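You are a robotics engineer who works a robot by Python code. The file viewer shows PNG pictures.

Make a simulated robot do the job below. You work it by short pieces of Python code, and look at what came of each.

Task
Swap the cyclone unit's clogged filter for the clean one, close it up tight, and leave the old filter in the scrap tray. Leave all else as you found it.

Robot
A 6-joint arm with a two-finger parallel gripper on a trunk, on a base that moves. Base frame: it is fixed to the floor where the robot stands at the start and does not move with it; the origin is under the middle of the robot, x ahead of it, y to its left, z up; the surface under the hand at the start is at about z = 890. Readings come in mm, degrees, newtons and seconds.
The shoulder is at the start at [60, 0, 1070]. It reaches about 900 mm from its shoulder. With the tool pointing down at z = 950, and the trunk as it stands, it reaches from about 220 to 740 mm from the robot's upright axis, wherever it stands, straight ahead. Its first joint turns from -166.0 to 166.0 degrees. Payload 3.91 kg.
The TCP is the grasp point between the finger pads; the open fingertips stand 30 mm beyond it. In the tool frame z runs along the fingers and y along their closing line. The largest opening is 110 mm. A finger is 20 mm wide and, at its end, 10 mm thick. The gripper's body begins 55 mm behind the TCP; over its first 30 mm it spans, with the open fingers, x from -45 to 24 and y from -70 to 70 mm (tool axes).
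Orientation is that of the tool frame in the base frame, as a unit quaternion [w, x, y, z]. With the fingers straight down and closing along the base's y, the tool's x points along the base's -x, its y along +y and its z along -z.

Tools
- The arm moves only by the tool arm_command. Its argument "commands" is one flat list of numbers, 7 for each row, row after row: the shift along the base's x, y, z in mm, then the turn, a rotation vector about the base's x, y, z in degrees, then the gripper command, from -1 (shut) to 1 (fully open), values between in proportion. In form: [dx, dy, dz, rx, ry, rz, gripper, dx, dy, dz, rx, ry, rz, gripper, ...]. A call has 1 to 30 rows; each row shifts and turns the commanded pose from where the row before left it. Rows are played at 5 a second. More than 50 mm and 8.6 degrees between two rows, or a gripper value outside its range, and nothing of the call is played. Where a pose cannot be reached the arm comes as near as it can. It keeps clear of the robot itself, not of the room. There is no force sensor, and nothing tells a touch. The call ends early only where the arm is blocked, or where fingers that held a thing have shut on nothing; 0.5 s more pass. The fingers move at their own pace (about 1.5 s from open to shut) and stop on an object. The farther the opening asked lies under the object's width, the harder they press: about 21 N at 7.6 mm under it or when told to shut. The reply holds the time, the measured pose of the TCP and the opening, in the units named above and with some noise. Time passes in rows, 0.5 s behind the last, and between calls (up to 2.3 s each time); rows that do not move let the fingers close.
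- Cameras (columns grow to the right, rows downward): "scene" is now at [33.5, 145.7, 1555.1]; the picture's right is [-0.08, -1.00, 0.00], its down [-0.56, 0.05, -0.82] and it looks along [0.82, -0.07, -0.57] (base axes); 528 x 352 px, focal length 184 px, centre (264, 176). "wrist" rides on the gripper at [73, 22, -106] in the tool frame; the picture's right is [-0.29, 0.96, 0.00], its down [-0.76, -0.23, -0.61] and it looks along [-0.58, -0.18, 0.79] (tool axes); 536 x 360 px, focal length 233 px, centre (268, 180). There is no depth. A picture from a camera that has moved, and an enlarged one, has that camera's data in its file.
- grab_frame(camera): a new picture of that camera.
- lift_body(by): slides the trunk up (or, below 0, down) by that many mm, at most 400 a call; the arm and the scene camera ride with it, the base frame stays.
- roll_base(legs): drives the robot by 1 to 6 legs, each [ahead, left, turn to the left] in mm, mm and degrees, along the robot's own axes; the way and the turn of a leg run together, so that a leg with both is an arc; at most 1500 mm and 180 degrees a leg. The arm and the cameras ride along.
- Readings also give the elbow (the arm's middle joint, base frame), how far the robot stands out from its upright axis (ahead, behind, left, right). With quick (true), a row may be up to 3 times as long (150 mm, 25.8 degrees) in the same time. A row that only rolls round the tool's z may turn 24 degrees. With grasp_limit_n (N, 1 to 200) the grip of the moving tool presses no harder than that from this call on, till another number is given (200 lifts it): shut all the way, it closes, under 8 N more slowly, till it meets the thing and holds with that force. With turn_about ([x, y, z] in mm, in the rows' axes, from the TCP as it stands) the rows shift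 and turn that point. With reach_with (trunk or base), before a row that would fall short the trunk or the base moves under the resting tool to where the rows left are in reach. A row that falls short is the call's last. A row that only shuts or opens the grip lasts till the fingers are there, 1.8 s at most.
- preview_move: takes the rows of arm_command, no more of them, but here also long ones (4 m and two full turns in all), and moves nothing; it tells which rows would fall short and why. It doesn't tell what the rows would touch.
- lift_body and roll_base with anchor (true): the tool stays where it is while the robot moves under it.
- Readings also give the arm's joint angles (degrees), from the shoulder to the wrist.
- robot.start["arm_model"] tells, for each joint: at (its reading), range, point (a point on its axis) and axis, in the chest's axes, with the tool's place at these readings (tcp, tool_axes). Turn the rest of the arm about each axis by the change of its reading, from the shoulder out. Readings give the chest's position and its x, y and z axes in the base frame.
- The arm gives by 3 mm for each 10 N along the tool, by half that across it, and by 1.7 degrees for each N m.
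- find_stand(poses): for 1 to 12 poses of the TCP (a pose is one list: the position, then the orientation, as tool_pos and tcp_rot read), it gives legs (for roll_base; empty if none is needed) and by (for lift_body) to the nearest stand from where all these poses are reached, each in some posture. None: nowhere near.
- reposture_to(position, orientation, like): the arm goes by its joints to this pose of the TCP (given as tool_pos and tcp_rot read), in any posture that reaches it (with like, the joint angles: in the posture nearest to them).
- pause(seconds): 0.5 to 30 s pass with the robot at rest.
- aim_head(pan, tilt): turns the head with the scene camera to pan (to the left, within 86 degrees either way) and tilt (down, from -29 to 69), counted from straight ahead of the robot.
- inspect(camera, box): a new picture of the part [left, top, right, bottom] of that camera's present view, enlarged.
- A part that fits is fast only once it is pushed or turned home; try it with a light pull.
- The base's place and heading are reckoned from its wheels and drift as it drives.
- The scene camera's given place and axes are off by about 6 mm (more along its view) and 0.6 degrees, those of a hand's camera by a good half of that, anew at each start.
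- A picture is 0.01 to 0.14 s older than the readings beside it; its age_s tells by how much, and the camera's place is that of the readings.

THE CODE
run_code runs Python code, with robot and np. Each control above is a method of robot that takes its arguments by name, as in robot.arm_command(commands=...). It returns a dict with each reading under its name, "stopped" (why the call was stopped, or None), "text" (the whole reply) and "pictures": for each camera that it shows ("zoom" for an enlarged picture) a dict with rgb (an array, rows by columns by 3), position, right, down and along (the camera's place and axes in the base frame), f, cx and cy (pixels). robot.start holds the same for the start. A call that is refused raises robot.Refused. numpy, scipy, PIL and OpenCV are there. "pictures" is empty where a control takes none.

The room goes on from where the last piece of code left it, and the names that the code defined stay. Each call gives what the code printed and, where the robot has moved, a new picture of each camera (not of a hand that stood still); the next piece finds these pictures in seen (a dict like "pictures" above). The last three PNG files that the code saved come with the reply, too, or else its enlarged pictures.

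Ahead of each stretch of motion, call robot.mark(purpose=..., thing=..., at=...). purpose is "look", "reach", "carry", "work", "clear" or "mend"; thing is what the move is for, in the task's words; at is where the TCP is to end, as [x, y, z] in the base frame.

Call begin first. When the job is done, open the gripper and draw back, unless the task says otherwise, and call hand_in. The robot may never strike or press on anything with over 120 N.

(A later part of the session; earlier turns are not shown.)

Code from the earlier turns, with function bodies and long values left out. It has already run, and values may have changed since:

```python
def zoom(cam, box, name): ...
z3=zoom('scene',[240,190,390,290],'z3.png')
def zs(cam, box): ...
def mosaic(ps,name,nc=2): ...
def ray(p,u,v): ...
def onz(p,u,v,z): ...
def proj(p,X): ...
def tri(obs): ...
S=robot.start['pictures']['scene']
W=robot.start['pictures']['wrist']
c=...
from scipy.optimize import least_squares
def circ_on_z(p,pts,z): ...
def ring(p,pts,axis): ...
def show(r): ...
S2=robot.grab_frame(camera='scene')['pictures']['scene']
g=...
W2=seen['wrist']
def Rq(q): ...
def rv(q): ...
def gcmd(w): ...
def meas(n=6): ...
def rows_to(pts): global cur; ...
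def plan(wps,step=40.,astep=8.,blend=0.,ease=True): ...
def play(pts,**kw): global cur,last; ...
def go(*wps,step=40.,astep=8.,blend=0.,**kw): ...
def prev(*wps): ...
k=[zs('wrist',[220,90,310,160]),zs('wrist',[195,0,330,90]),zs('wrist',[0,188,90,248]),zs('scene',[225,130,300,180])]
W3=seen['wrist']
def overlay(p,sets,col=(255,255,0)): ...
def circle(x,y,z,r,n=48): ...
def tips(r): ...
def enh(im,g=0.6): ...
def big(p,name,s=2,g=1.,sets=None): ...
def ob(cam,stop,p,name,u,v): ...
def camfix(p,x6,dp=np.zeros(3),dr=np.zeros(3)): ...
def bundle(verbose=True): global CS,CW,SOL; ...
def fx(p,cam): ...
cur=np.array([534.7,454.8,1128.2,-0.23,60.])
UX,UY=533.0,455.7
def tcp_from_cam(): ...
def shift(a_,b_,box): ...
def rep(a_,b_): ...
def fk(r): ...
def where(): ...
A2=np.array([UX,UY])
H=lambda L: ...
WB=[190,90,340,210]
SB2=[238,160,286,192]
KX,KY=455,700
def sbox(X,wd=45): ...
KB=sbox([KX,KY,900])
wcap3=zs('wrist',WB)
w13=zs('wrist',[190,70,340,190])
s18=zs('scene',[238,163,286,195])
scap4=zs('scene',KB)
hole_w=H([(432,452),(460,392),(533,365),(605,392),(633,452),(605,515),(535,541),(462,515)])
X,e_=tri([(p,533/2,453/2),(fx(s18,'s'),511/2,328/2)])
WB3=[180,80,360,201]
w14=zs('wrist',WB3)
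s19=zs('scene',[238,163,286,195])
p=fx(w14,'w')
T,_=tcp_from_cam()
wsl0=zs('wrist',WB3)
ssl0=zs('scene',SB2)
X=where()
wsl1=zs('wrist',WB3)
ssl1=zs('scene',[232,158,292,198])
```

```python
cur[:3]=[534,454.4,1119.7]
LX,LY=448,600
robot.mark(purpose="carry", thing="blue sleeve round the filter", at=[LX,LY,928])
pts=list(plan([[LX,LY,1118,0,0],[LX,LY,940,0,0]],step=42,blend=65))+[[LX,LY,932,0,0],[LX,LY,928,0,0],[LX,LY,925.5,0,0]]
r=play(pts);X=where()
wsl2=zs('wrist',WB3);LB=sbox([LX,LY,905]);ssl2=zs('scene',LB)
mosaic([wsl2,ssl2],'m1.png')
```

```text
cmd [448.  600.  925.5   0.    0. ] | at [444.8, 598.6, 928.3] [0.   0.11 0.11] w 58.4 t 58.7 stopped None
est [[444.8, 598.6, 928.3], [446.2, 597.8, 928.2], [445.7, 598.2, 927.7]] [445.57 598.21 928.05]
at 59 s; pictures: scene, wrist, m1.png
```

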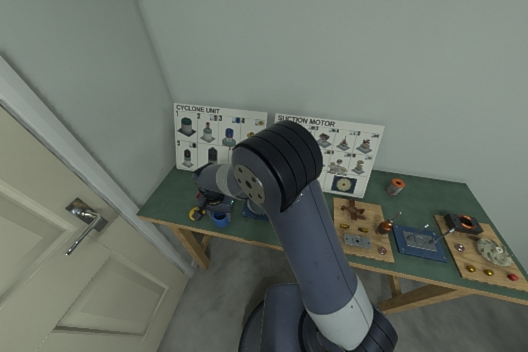

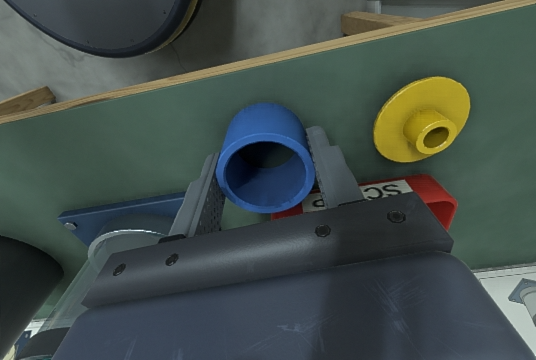

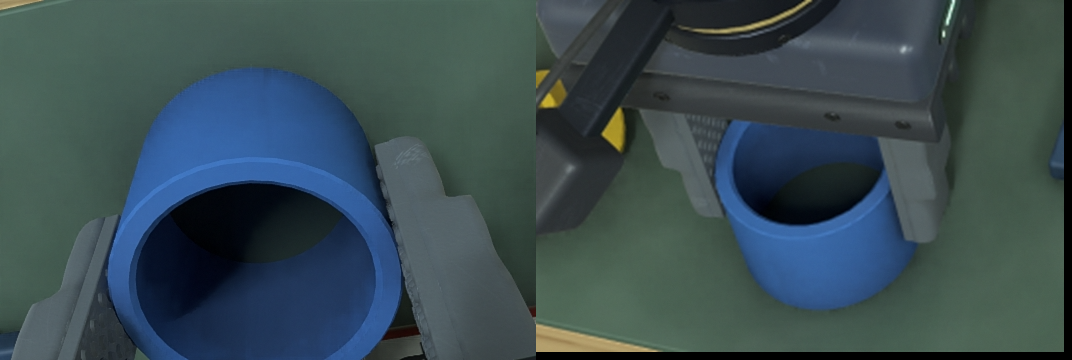

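```python
SLV=X.copy()
robot.mark(purpose="clear", thing="blue sleeve round the filter", at=[446,598,928])
r=play([[LX,LY,927.8,0,0],[LX,LY,927.8,0,74]]);cur[:3]=where()
wsl3=zs('wrist',WB3)
robot.mark(purpose="reach", thing="clogged filter", at=[UX,UY,1052])
r=go([*cur[:2],975,0,74],[cur[0]+2,cur[1]-3,1125,0,70],[UX,UY,1130,0,66],[UX,UY,1075,0,64],[UX,UY,1052,0,60],blend=[0,70,35,0],step=38);where()
WB4=[180,95,360,216]
w15=zs('wrist',WB4);s20=zs('scene',[238,163,286,195])
big(w15,'a.png',g=.8);big(s20,'b.png',g=.7)
```

```text
cmd [448.  600.  927.8   0.   74. ] | at [445.3, 600.5, 928.9] [-0.11  0.23  0.11] w 74.4 t 59.4 stopped None
est [[445.3, 600.5, 928.9], [445.4, 599.8, 927.7], [445.3, 600.1, 928.1]] [445.33 600.11 928.25]
cmd [ 533.   455.7 1052.     0.    60. ] | at [535.2, 454.2, 1052.2] [0.   0.11 0.34] w 60.2 t 62.2 stopped None
est [[535.2, 454.2, 1052.2], [535.4, 453.5, 1052.5], [534.2, 454.8, 1052.6]] [ 534.94  454.16 1052.43]
at 62 s; pictures: scene, wrist, a.png, b.png
```

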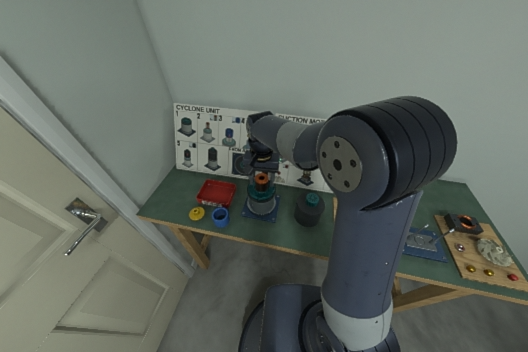

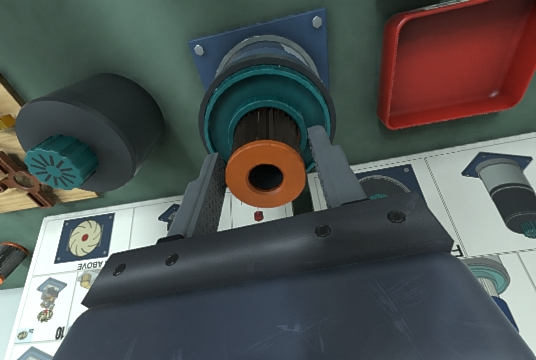

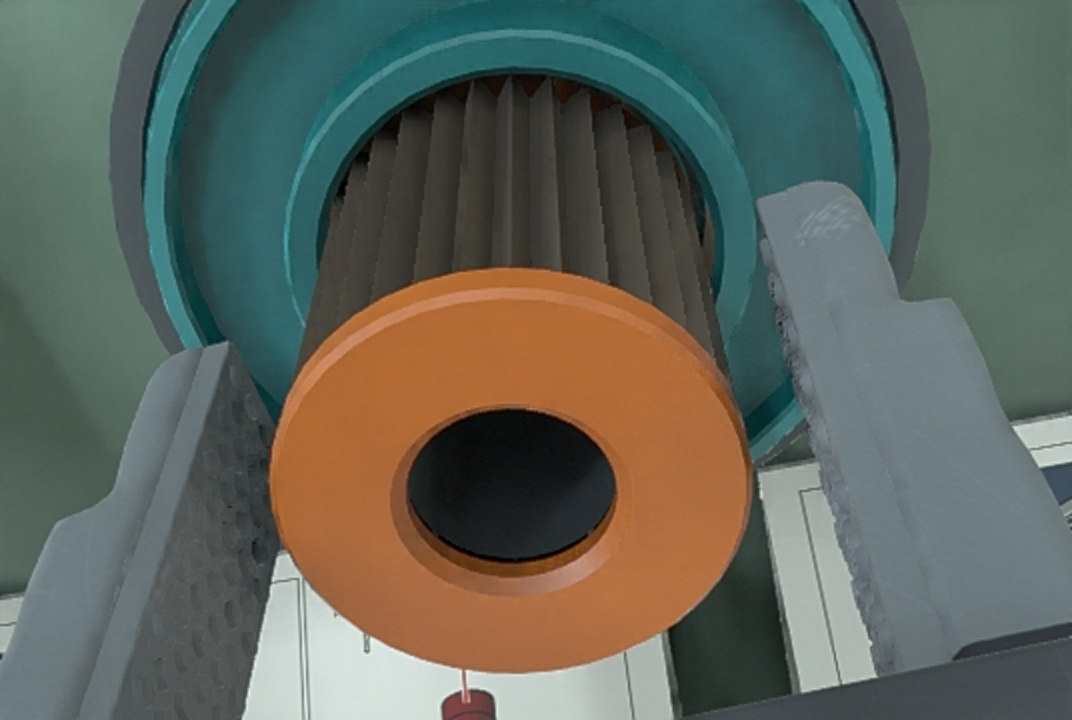

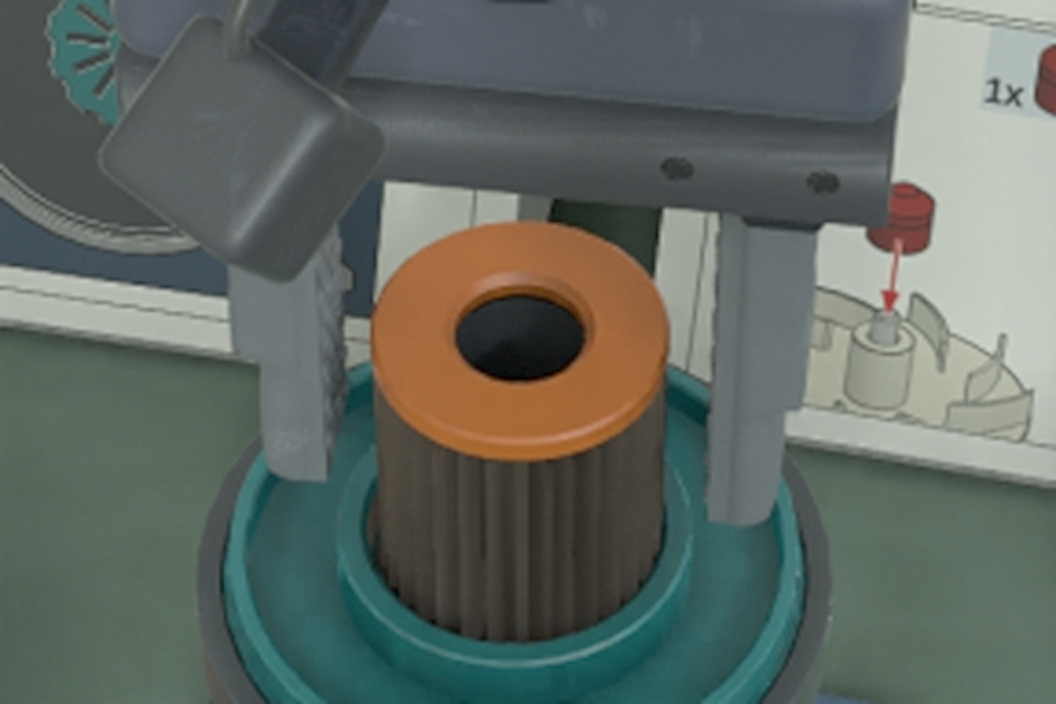

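```python
p=fx(w15,'w');T,_=tcp_from_cam()
seat=ring(p,H([(287,250),(300,170),(350,97),(430,47),(520,33),(610,55),(690,110),(740,180),(300,320)]),A2);print('seat',seat,T)
print(circ_on_z(p,H([(390,490),(420,432),(510,404),(600,432),(636,495),(600,568),(515,596),(425,565)]),1054))
cur[:3]=[534.9,454.2,1052.4]
r=play([[533.9,454.6,1052.4,0,0]]);FIL_IN=where()
wf0=zs('wrist',WB4);sf0=zs('scene',[238,163,286,195])
TX,TY=558,648
robot.mark(purpose="carry", thing="clogged filter", at=[TX,TY,938])
r=play([[533.9,454.6,1055,0,0],[533.9,454.6,1061,0,0]]);X=where()
if X[2]>1058.5:
    pts=[[533.9,454.6,1070,0,0],[533.9,454.6,1085,0,0]]
    c0=cur.copy();cur=np.array(pts[-1],float)
    pts+=list(plan([[534,455,1105,0,0],[TX,TY,1105,0,0],[TX,TY,952,0,0]],step=40,blend=[10,70]))+[[TX,TY,943,0,0],[TX,TY,938.5,0,0],[TX,TY,935.5,0,0]]
    cur=c0
    r=play(pts);X=where()
wf1=zs('wrist',WB4);sf1=zs('scene',[188,170,248,210])
mosaic([wf0,wf1,sf0,sf1],'m1.png')
```

```text
seat (np.float64(1008.7154758972051), (array([532.75, 454.87]), np.float64(28.32216441511039), np.float64(0.3599269834968801))) [ 535.42  453.46 1052.45]
(array([534.99, 453.87]), np.float64(11.977637096261207), np.float64(0.2531519370488713))
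cmd [ 533.9  454.6 1052.4    0.     0. ] | at [534.1, 454.6, 1052.4] [-0.11  0.23  0.34] w 46.3 t 63.1 stopped None
est [[534.1, 454.6, 1052.4], [533.6, 455.8, 1052.1], [533.2, 455.7, 1052.6]] [ 533.64  455.38 1052.39]
cmd [ 533.9  454.6 1061.     0.     0. ] | at [534.8, 453.5, 1059.7] [-0.11  0.23  0.34] w 46.3 t 63.8 stopped None
est [[534.8, 453.5, 1059.7], [534.7, 454.8, 1060.9], [533.6, 455.0, 1060.9]] [ 534.36  454.41 1060.5 ]
cmd [558.  648.  935.5   0.    0. ] | at [557.3, 648.0, 941.0] [0.   0.   0.11] w 46.3 t 67.0 stopped None
est [[557.3, 648.0, 941.0], [557.2, 649.1, 940.1], [557.0, 648.9, 940.4]] [557.17 648.66 940.52]
at 67 s; pictures: scene, wrist, m1.png
```

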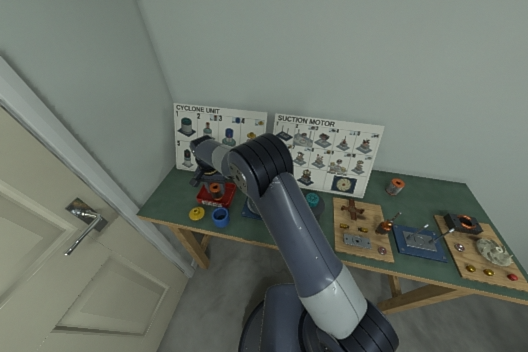

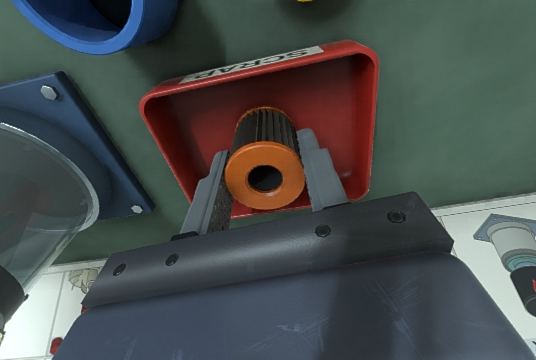

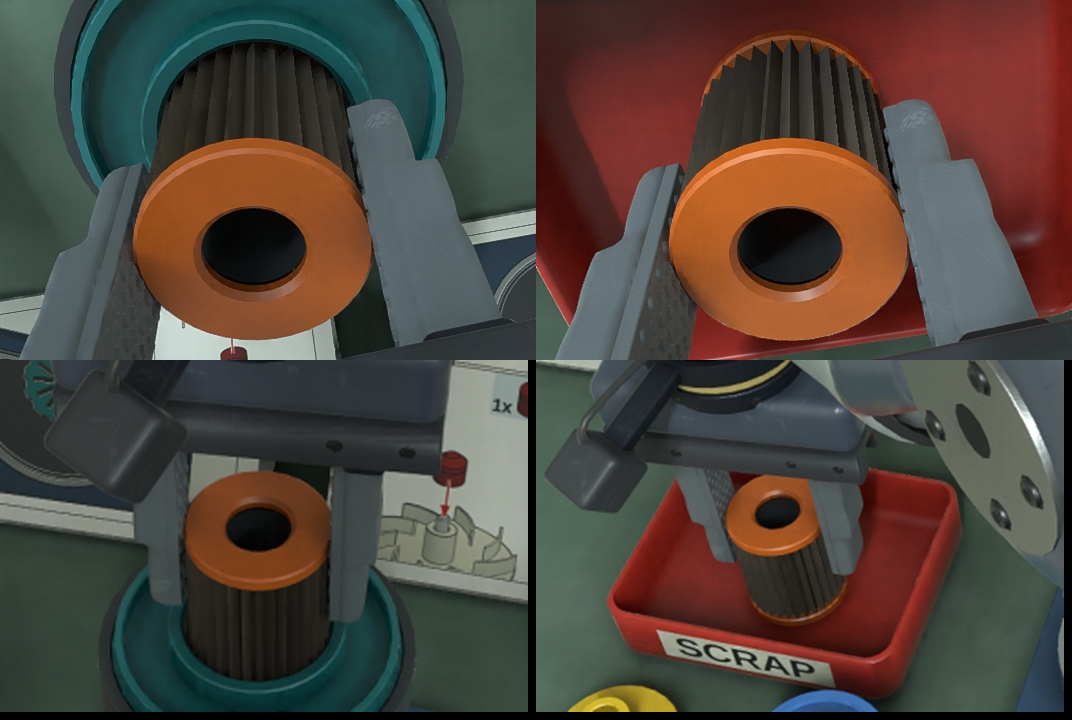

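```python
print('rotor top',tri([(fx(z3,'s'),184,128),(fx(W,'w'),381,76)]))
print('stud top',tri([(fx(c[0],'s'),198,10),(fx(c[1],'w'),892-536,255)]))
print('board foot',onz(fx(W2,'w'),246,124,879),onz(fx(S2,'s'),364,198,879))
print('board top',tri([(fx(S,'s'),279,157),(fx(W3,'w'),46,323)]),tri([(fx(S2,'s'),384,126),(fx(W3,'w'),46,323)]))
print('filter',onz(fx(g[3],'s'),294,136,937.5),onz(fx(k[2],'w'),212,242,937.5))
FX,FY=688,-106
prev([TX,TY,1090,0,64],[515,456,1095,0,64],[505,FY,1095,0,64],[FX,FY,1050,0,70],[FX,FY,936,0,70])
big(zs('scene',[350,120,470,200]),'a.png')
```

```text
rotor top (array([ 470.57,   10.31, 1031.83]), [np.float64(0.27742008061071544), np.float64(0.2774200806107294)])
stud top (array([ 456.55,  -83.05, 1002.66]), [np.float64(0.5769869362308933), np.float64(0.5769869362308868)])
board foot [633.51  30.94 879.  ] [634.87  23.   879.  ]
board top (array([ 763.  ,   19.14, 1129.85]), [np.float64(20.320987348859962), np.float64(20.320987348860243)]) (array([ 757.88,   28.68, 1132.35]), [np.float64(20.087599988405607), np.float64(20.08759998840554)])
filter [ 689.7  -105.64  937.5 ] [ 688.39 -106.2   937.5 ]
every row is in reach
at 67 s; pictures: scene, wrist, a.png
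```

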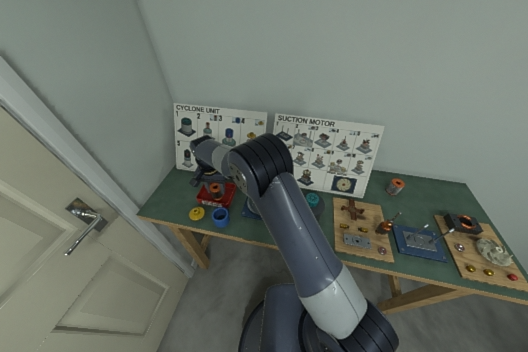

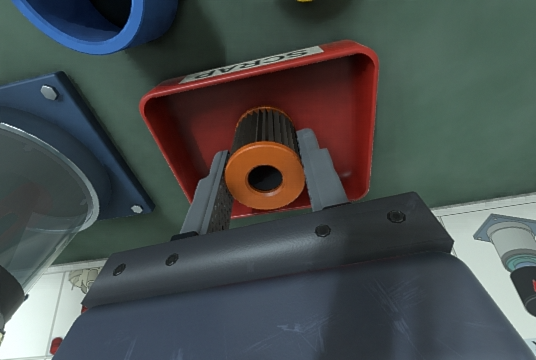

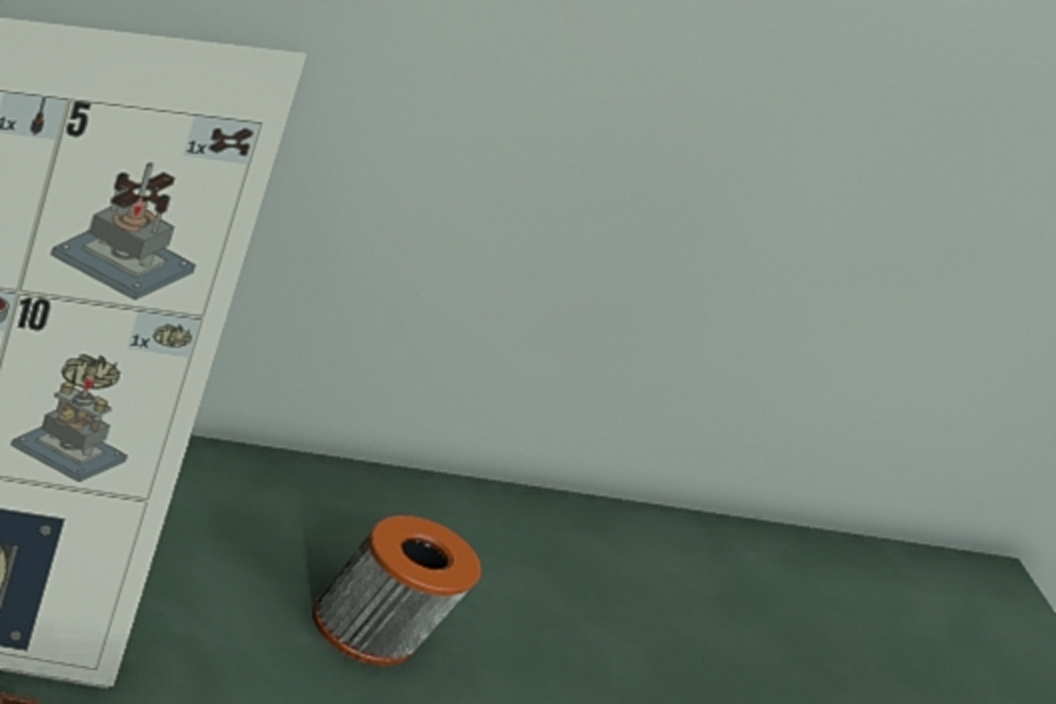

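```python
robot.mark(purpose="clear", thing="clogged filter", at=[TX,TY,940])
r=play([[TX,TY,940,0,0],[TX,TY,940,0,64]]);cur[:3]=where()
FX,FY=688.5,-106
robot.mark(purpose="reach", thing="clean filter", at=[FX,FY,936])
r=go([*cur[:2],985,0,64],[552,645,1115,0,66],[540,FY,1118,0,70],[FX,FY,1085,0,70],[FX,FY,985,0,70],blend=[0,65,75,50],step=48);where()
w16=zs('wrist',[190,70,340,190]);FB=sbox([FX,FY,925],54);s21=zs('scene',FB)
big(w16,'a.png',g=.8);s22=zs('scene',[241,176,283,204]);big(s22,'b.png',g=.7);mosaic([s21,zs('scene',[180,170,255,230])],'m1.png')
```

```text
cmd [558. 648. 940.   0.  64.] | at [559.4, 649.0, 937.4] [-0.11  0.    0.23] w 64.3 t 67.8 stopped None
est [[559.4, 649.0, 937.4], [558.0, 648.2, 938.1], [556.6, 647.9, 936.9]] [558.01 648.38 937.47]
cmd [ 688.5 -106.   985.     0.    70. ] | at [686.3, -107.8, 986.0] [0.   0.   0.23] w 70.4 t 73.2 stopped None
est [[686.3, -107.8, 986.0], [687.5, -106.5, 988.1], [685.0, -106.0, 987.5]] [ 686.26 -106.79  987.2 ]
at 73 s; pictures: scene, wrist, a.png, b.png, m1.png
```

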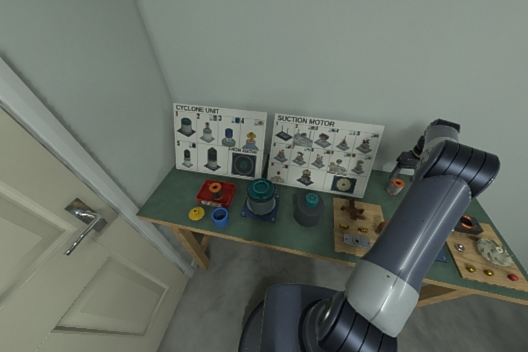

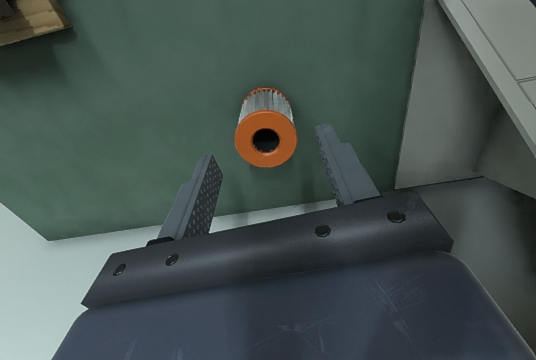

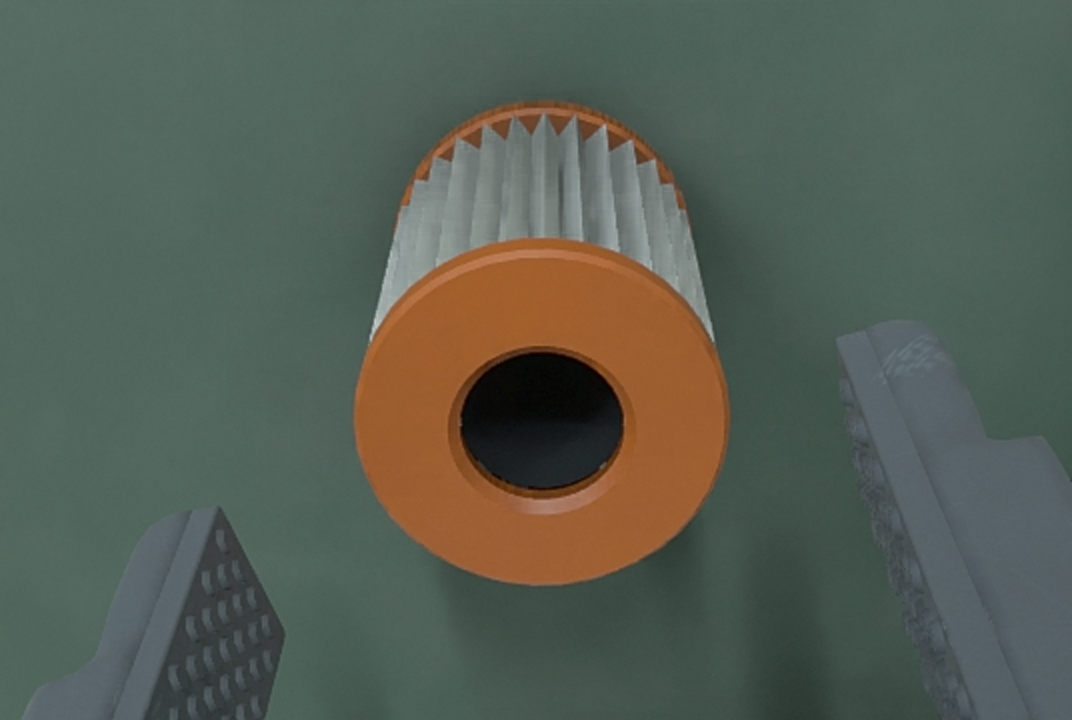

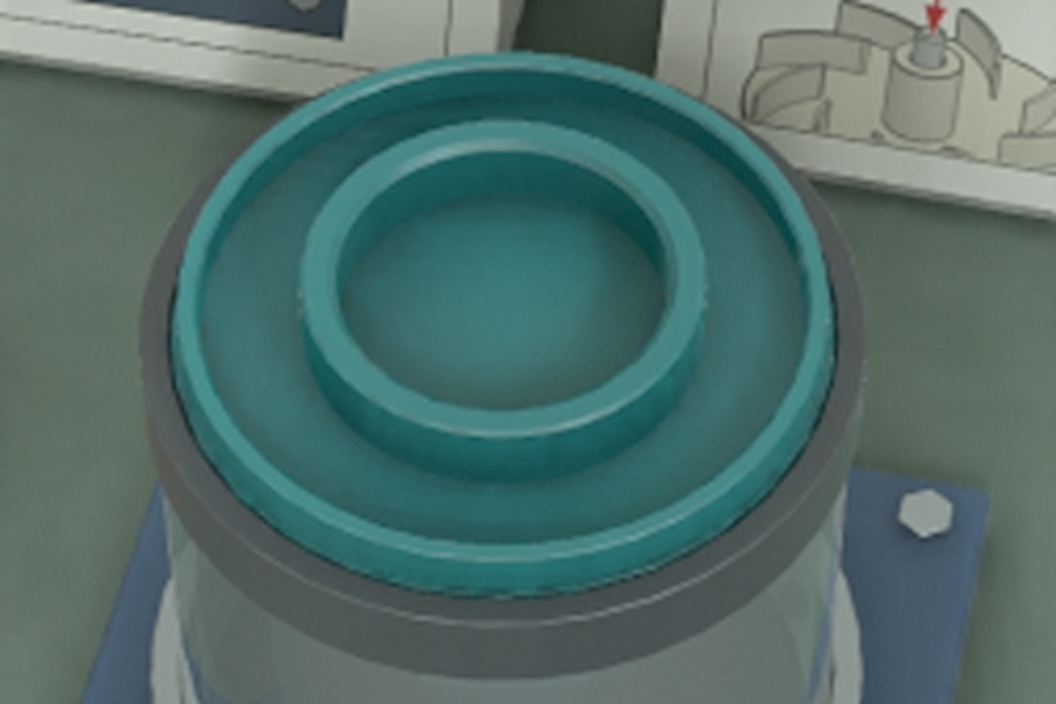

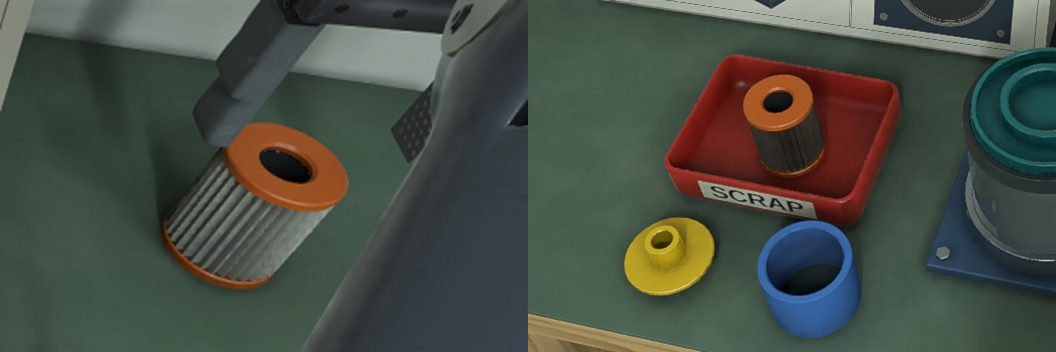

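```python
p=fx(w16,'w');T,_=tcp_from_cam()
hw=H([(448,425),(475,367),(541,342),(608,367),(636,427),(610,490),(543,515),(476,490)])
for z in (935,937.3,940): print(z,circ_on_z(p,hw,z),T)
print(tri([(p,542/2,428/2),(fx(s21,'s'),285,163)]))
cF=circ_on_z(p,hw,937.3)[0]
cur[:3]=T+[0,0,-.5]
r=go([cF[0],cF[1],965,0,66],[cF[0],cF[1],936,0,60],step=20,blend=8);where()
w17=zs('wrist',WB4);mosaic([w17,w15],'m1.png')
```

```text
935 (array([ 691.66, -107.69]), np.float64(12.461191502776664), np.float64(0.2389131107029634)) [ 687.52 -106.54  988.06]
937.3 (array([ 690.47, -107.33]), np.float64(12.284883123722961), np.float64(0.23553282533795006)) [ 687.52 -106.54  988.06]
940 (array([ 689.07, -106.91]), np.float64(12.07791241784043), np.float64(0.23156466423223598)) [ 687.52 -106.54  988.06]
(array([ 691.78, -107.11,  935.17]), [np.float64(0.8497999642132914), np.float64(0.8497999642133145)])
cmd [ 690.47 -107.33  936.      0.     60.  ] | at [692.2, -105.8, 936.1] [0.11 0.11 0.23] w 59.1 t 75.4 stopped None
est [[692.2, -105.8, 936.1], [690.3, -105.5, 935.3], [688.8, -104.4, 935.1]] [ 690.45 -105.26  935.5 ]
at 75 s; pictures: scene, wrist, m1.png
```

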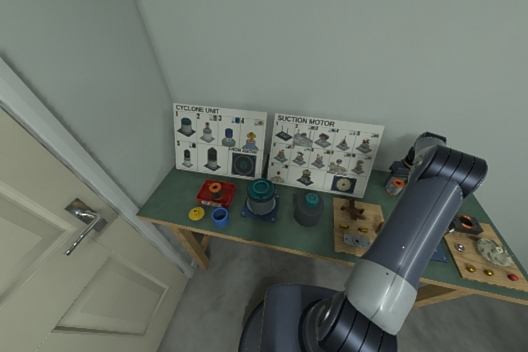

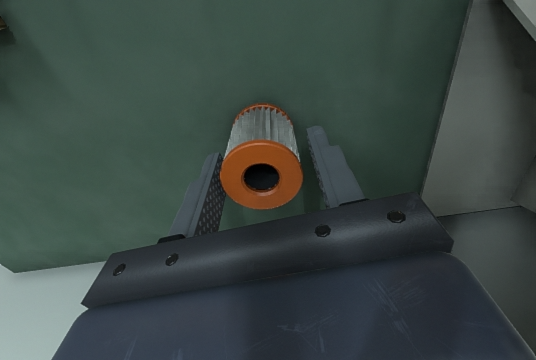

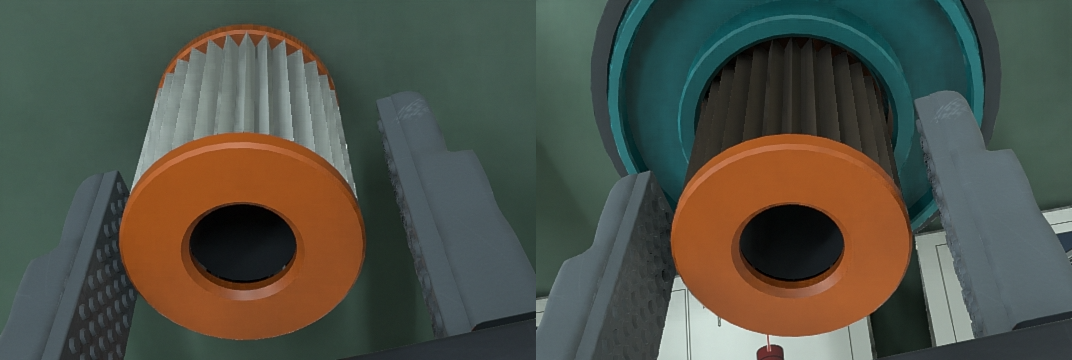

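```python
r=play([[cur[0]-.5,cur[1]-2,936,0,56],[cur[0]-.5,cur[1]-2,936,0,0]]);cur[:3]=where();NF0=cur[:3].copy()
wn0=zs('wrist',WB4)
robot.mark(purpose="carry", thing="clean filter", at=[UX,UY,1052])
if 44<r['grip_width']<49:
    r=go([*cur[:2],1100,0,0],[540,FY,1128,0,0],[UX,UY,1122,0,0],[UX,UY,1076,0,0],blend=[60,70,35],step=46);where()
wn1=zs('wrist',WB4);wn2=zs('wrist',[190,50,340,150]);sn1=zs('scene',[238,168,286,200])
mosaic([wf0,wn0,wf1,wn1],'m1.png');big(wn2,'a.png',g=.8);big(sn1,'b.png',g=.7)
```

```text
cmd [ 689.97 -109.33  936.      0.      0.  ] | at [690.0, -106.5, 934.5] [ 0.23 -0.11  0.11] w 46.4 t 76.6 stopped None
est [[690.0, -106.5, 934.5], [691.4, -107.4, 935.5], [688.9, -106.3, 935.6]] [ 690.11 -106.72  935.21]
cmd [ 533.   455.7 1076.     0.     0. ] | at [530.9, 455.4, 1074.9] [0.   0.11 0.34] w 46.4 t 81.2 stopped None
est [[530.9, 455.4, 1074.9], [530.6, 454.0, 1075.5], [531.1, 455.3, 1076.5]] [ 530.88  454.92 1075.65]
at 81 s; pictures: scene, wrist, m1.png, a.png, b.png
```

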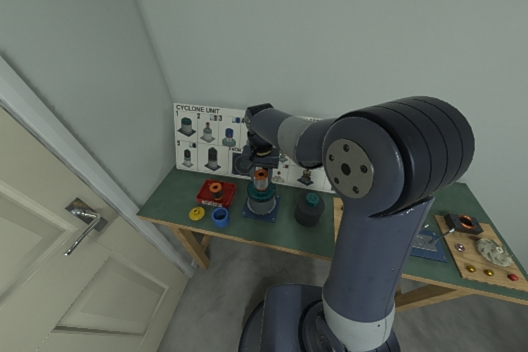

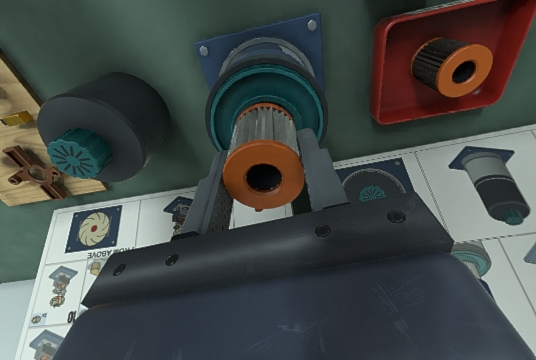

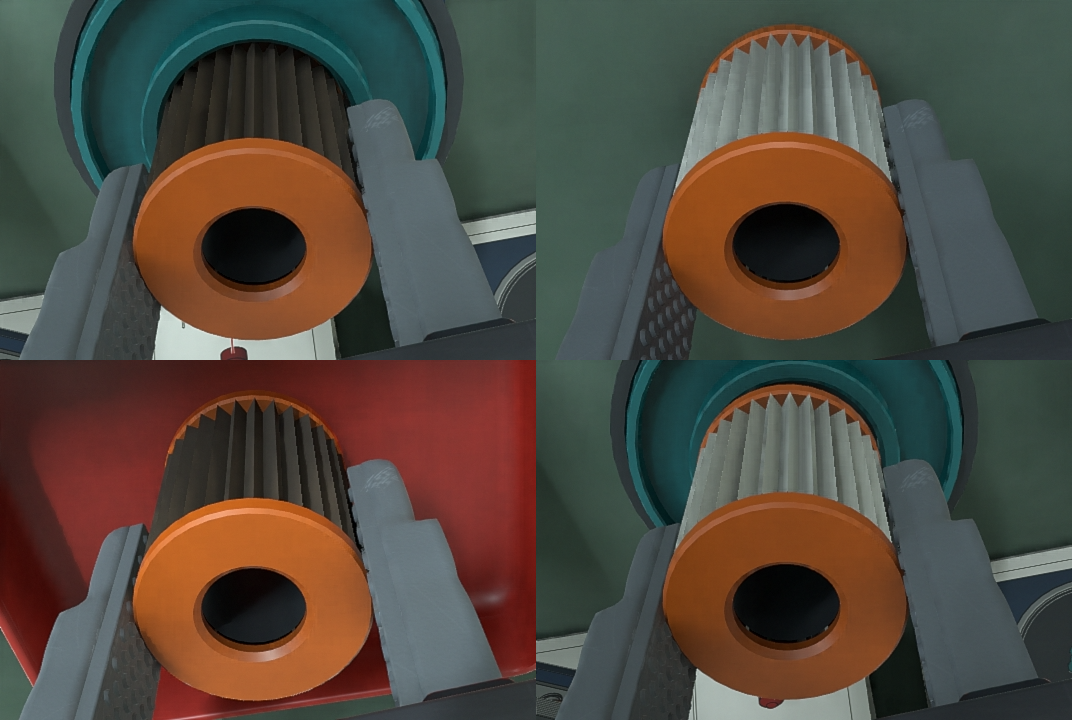

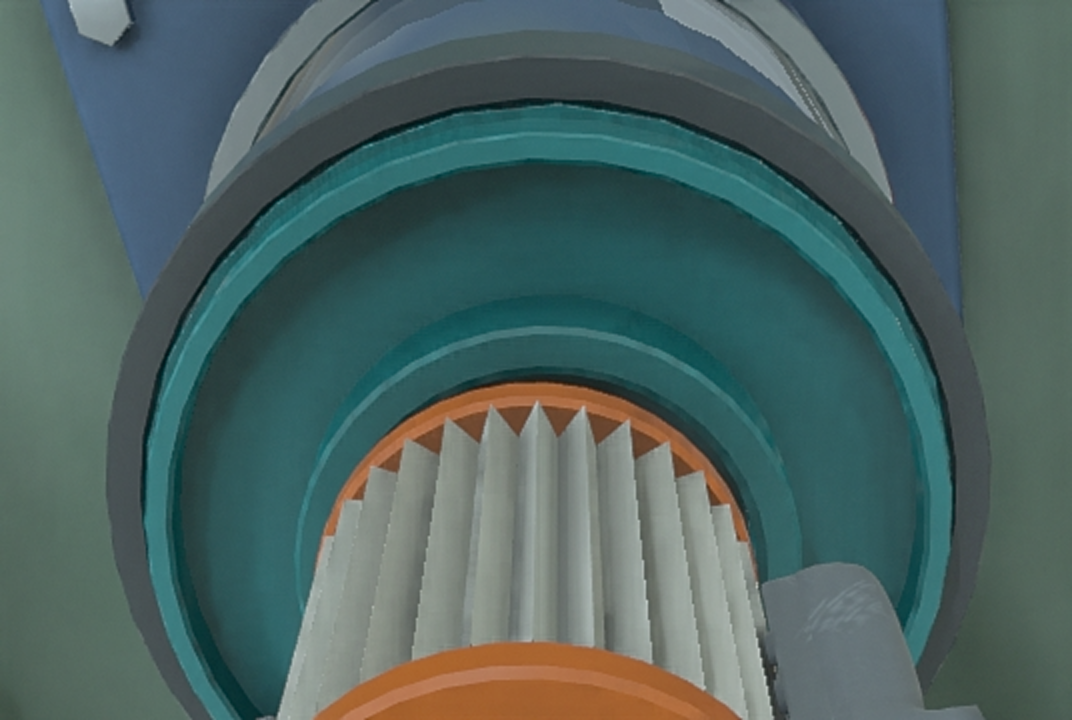

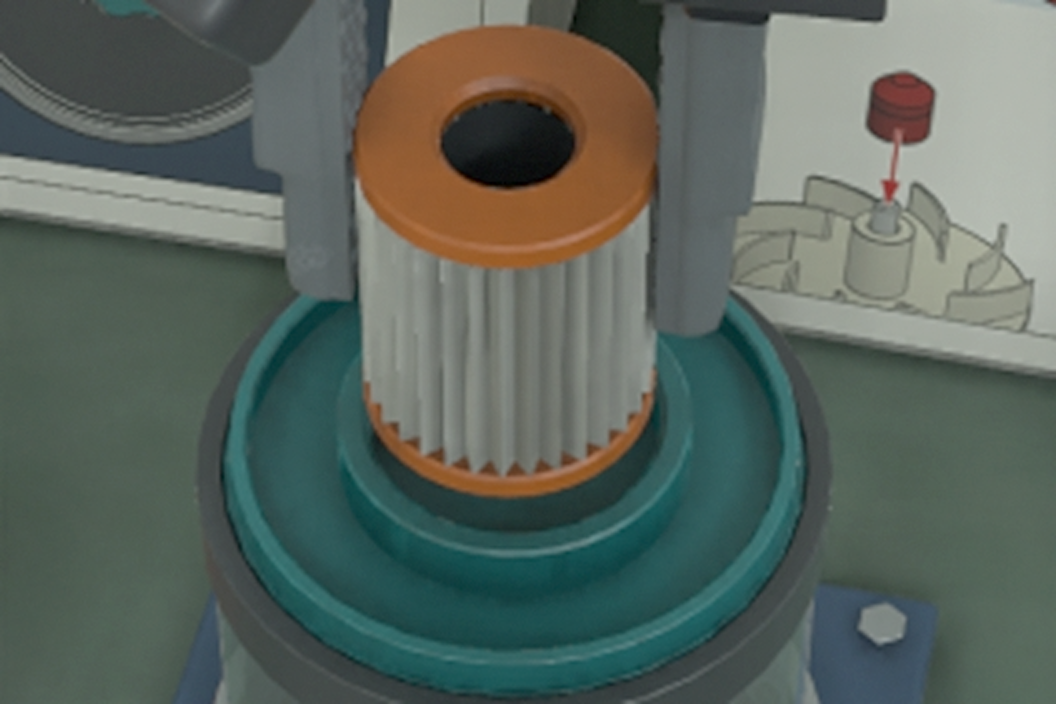

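```python
def circ2(views,z0,r0=None):
    def f(x):
        o=[]
        for p,pts in views:
            P=np.array([onz(p,u,v,x[2])[:2] for u,v in pts]);o+=list(np.linalg.norm(P-x[:2],axis=1)-x[3])
        if r0: o.append(3*(x[3]-r0))
        return o
    c0=circ_on_z(views[0][0],views[0][1],z0)
    s=least_squares(f,[*c0[0],z0,c0[1]]);return s.x,round(float(np.abs(s.fun).max()),2)
pw=fx(wn2,'w');ps=fx(sn1,'s')
print('seat',circ2([(pw,H([(299,550),(320,470),(370,403),(440,353),(545,330),(640,350),(720,402),(775,475)])),(ps,H([(340,430),(358,485),(410,530),(515,553),(610,535),(668,490),(690,430)]))],1007))
print('bottom',circ2([(pw,H([(345,480),(385,437),(450,397),(535,381),(620,396),(690,442),(730,492)])),(ps,H([(372,425),(395,460),(445,487),(510,497),(575,487),(620,460),(648,420)]))],1019,23.7))
print('top',tri([(fx(wn1,'w'),786-536,608-360),(ps,509/2,131/2)]))
print('rim in',circ2([(pw,H([(167,520),(190,390),(260,275),(390,185),(555,159),(700,190),(820,275),(900,390),(930,510)])),(ps,H([(244,450),(270,550),(360,622),(510,653),(660,622),(755,545),(786,450)]))],1001))
```

```text
seat (array([ 532.71,  454.42, 1006.31,   28.65]), 1.37)
bottom (array([ 527.95,  454.74, 1020.7 ,   23.59]), 1.11)
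top (array([ 524.43,  454.9 , 1083.68]), [np.float64(0.25201255097679254), np.float64(0.2520125509769544)])
rim in (array([ 532.44,  454.46, 1001.27,   44.53]), 2.17)
at 81 s; pictures: none, as the robot has not moved
```

```python
cur[:3]=[530.9,454.9,1075.6]
r=play([[533.6,454.8,1071,0,0],[534.6,454.8,1065.5,0,0]]);where()
wn3=zs('wrist',[190,50,340,150]);sn2=zs('scene',[238,168,286,200])
big(wn3,'a.png',g=.8);big(sn2,'b.png',g=.7)
```

```text
cmd [ 534.6  454.8 1065.5    0.     0. ] | at [535.7, 454.2, 1063.7] [0.   0.23 0.34] w 46.4 t 82.9 stopped None
est [[535.7, 454.2, 1063.7], [535.2, 455.1, 1063.6], [535.8, 454.5, 1064.7]] [ 535.57  454.62 1064.01]
at 83 s; pictures: scene, wrist, a.png, b.png
```

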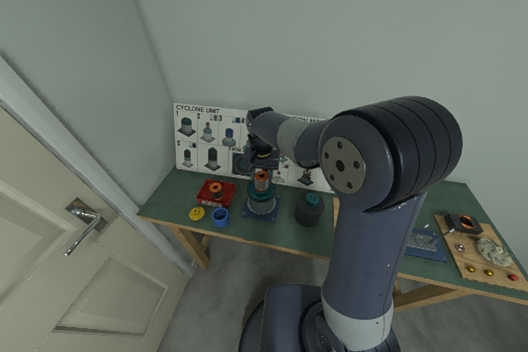

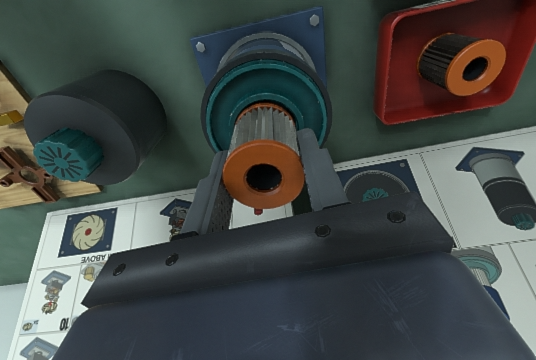

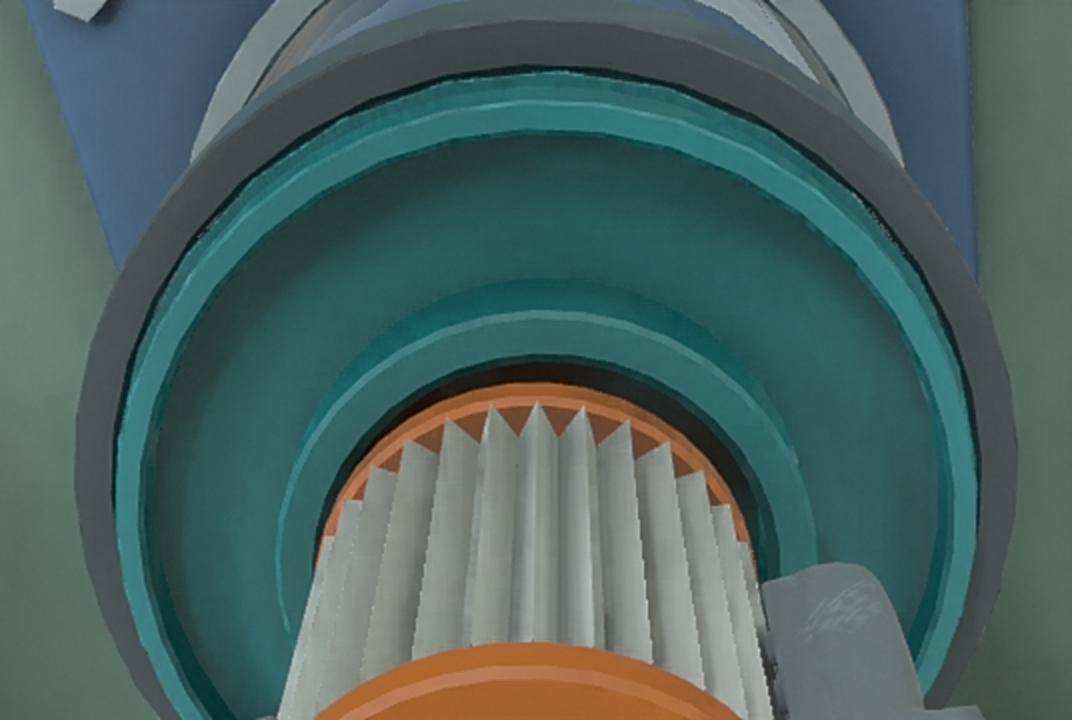

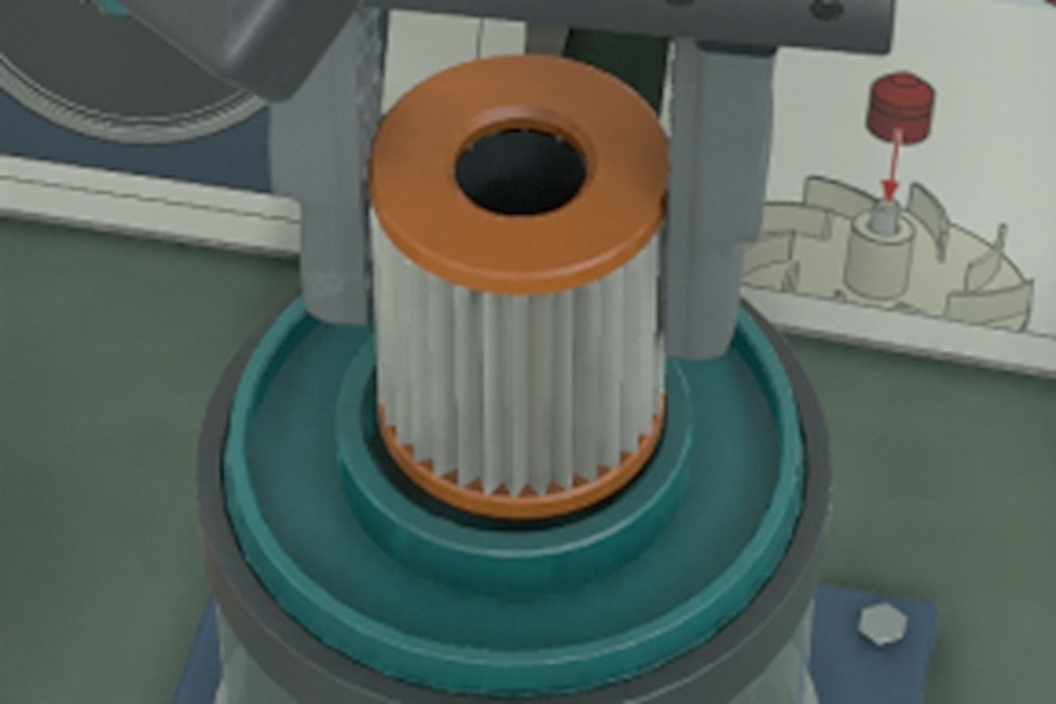

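```python
pw=fx(wn3,'w');ps=fx(sn2,'s')
print(circ_on_z(pw,H([(279,560),(300,465),(355,390),(440,335),(545,314),(650,335),(730,388),(790,465)]),1006.3),circ_on_z(pw,H([(345,480),(385,437),(450,397),(535,381),(620,396),(690,442),(730,492)]),1008.5))
cur[:3]=[535.5,454.6,1064.0]
r=play([[534.7,455.6,z,0,0] for z in (1062.5,1059,1055,1051.5,1049)]);NF_IN=where()
wn4=zs('wrist',WB4);sn3=zs('scene',[238,163,286,195])
mosaic([wf0,wn4,sf0,sn3],'m1.png');print(shift(sf0,sn3,(205,125,310,210)),shift(sf0,sn3,(425,85,475,175)))
```

```text
(array([532.48, 456.17]), np.float64(28.790419829732112), np.float64(0.19705176731682883)) (array([532.67, 455.04]), np.float64(23.533243184805407), np.float64(0.1304418861638048))
cmd [ 534.7  455.6 1049.     0.     0. ] | at [535.2, 454.8, 1050.0] [0.   0.11 0.34] w 46.4 t 84.2 stopped None
est [[535.2, 454.8, 1050.0], [535.4, 455.7, 1050.8], [535.6, 454.4, 1051.5]] [ 535.43  454.95 1050.75]
(np.float64(0.85), np.float64(1.72), 0.994) (np.float64(0.09), np.float64(0.08), 0.991)
at 84 s; pictures: scene, wrist, m1.png
```

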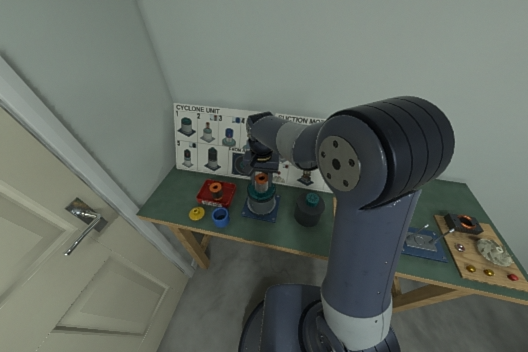

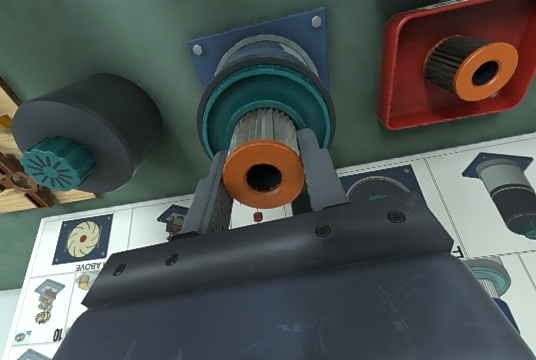

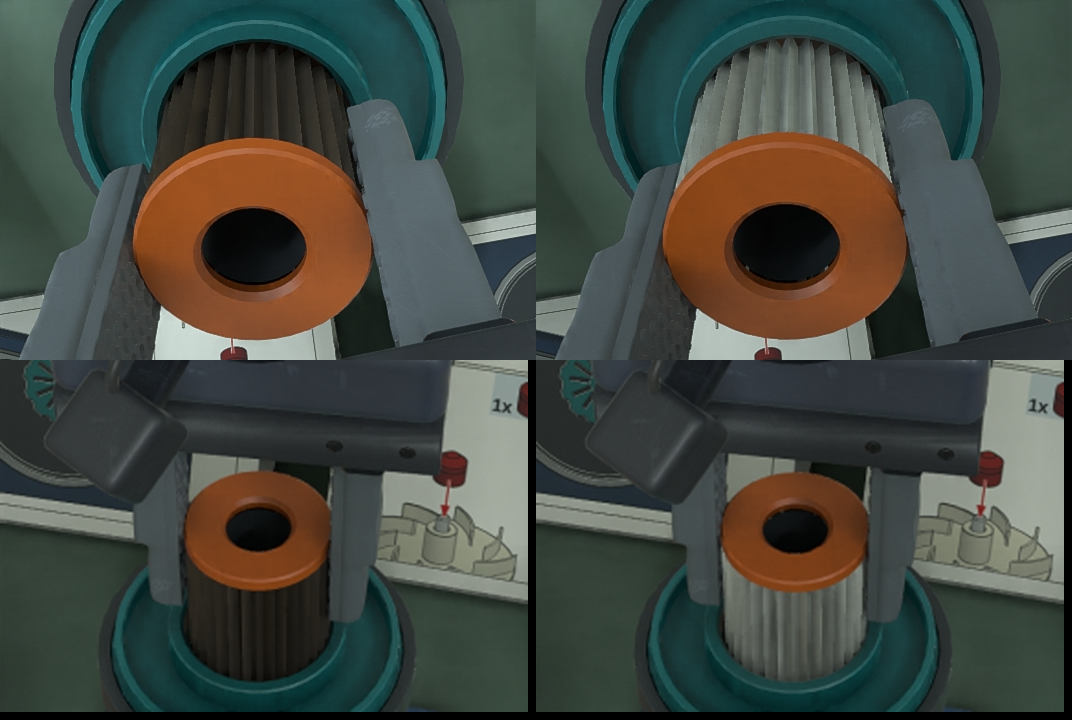

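```python
robot.mark(purpose="clear", thing="clean filter", at=[535,456,1051])
r=play([[534.7,456.3,1050.7,0,0],[534.7,456.3,1050.7,0,64]]);cur[:3]=where()
wn5=zs('wrist',WB4);sn4=zs('scene',[238,163,286,195])
robot.mark(purpose="reach", thing="blue sleeve round the filter", at=[float(v) for v in SLV])
r=go([*cur[:2],1092,0,68],[cur[0],cur[1]+2,1118,0,72],[SLV[0],SLV[1]+.5,1105,0,76],[SLV[0],SLV[1]+.5,965,0,76],blend=[0,25,60],step=38);where()
w18=zs('wrist',[190,70,340,190]);mosaic([wn5,sn4,w18,w13],'m1.png');print(shift(s18,sn4,(205,125,310,210)))
```

```text
cmd [ 534.7  456.3 1050.7    0.    64. ] | at [534.6, 454.9, 1052.5] [0.   0.23 0.34] w 64.4 t 84.8 stopped None
est [[534.6, 454.9, 1052.5], [535.2, 455.3, 1051.9], [534.5, 455.5, 1052.8]] [ 534.75  455.25 1052.39]
cmd [445.57 598.71 965.     0.    76.  ] | at [446.4, 598.9, 963.5] [-0.34  0.11  0.23] w 76.2 t 87.6 stopped None
est [[446.4, 598.9, 963.5], [445.7, 599.6, 965.3], [446.5, 599.7, 965.1]] [446.2  599.4  964.66]
(np.float64(3.85), np.float64(2.35), 0.992)
at 88 s; pictures: scene, wrist, m1.png
```

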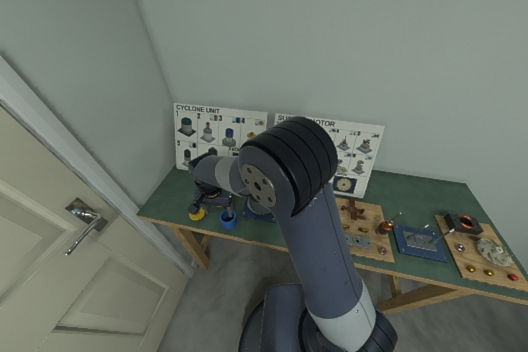

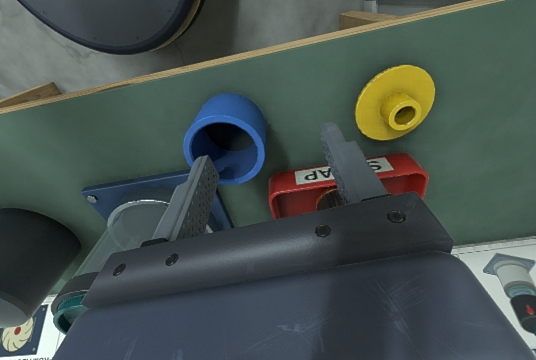

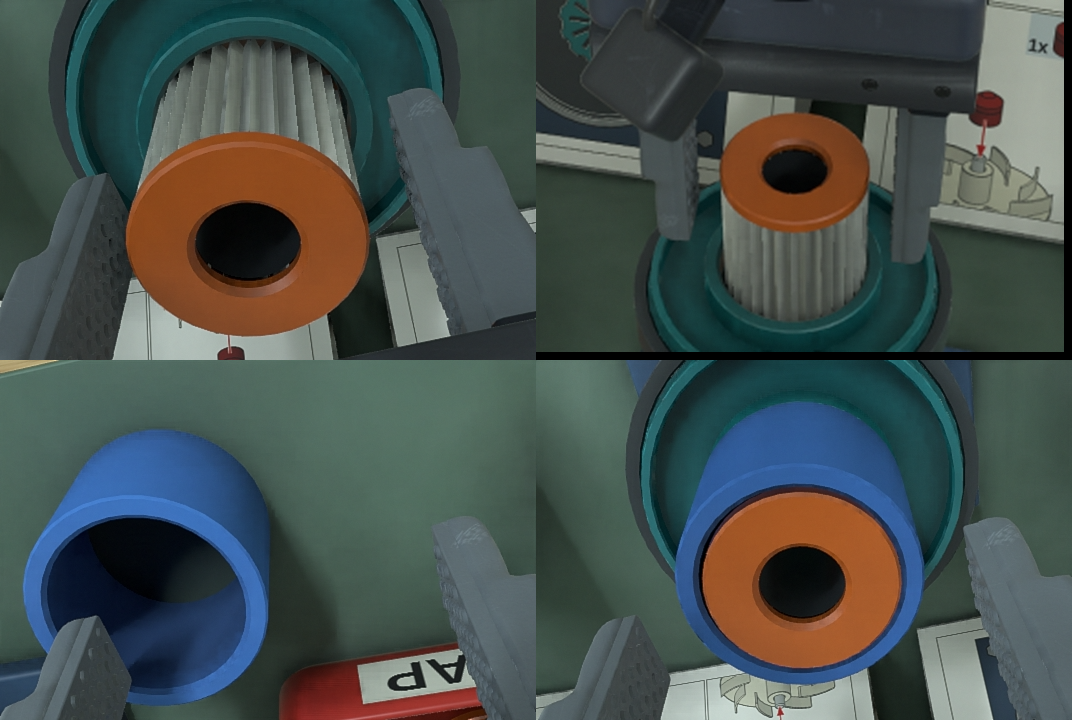

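```python
w19=zs('wrist',[150,88,300,188]);big(w19,'a.png',g=.9)
s23=zs('scene',[180,180,255,235]);big(s23,'b.png',g=.8)
w20=zs('wrist',[335,60,455,140]);big(w20,'c.png')
```

```text
at 88 s; pictures: a.png, b.png, c.png
```

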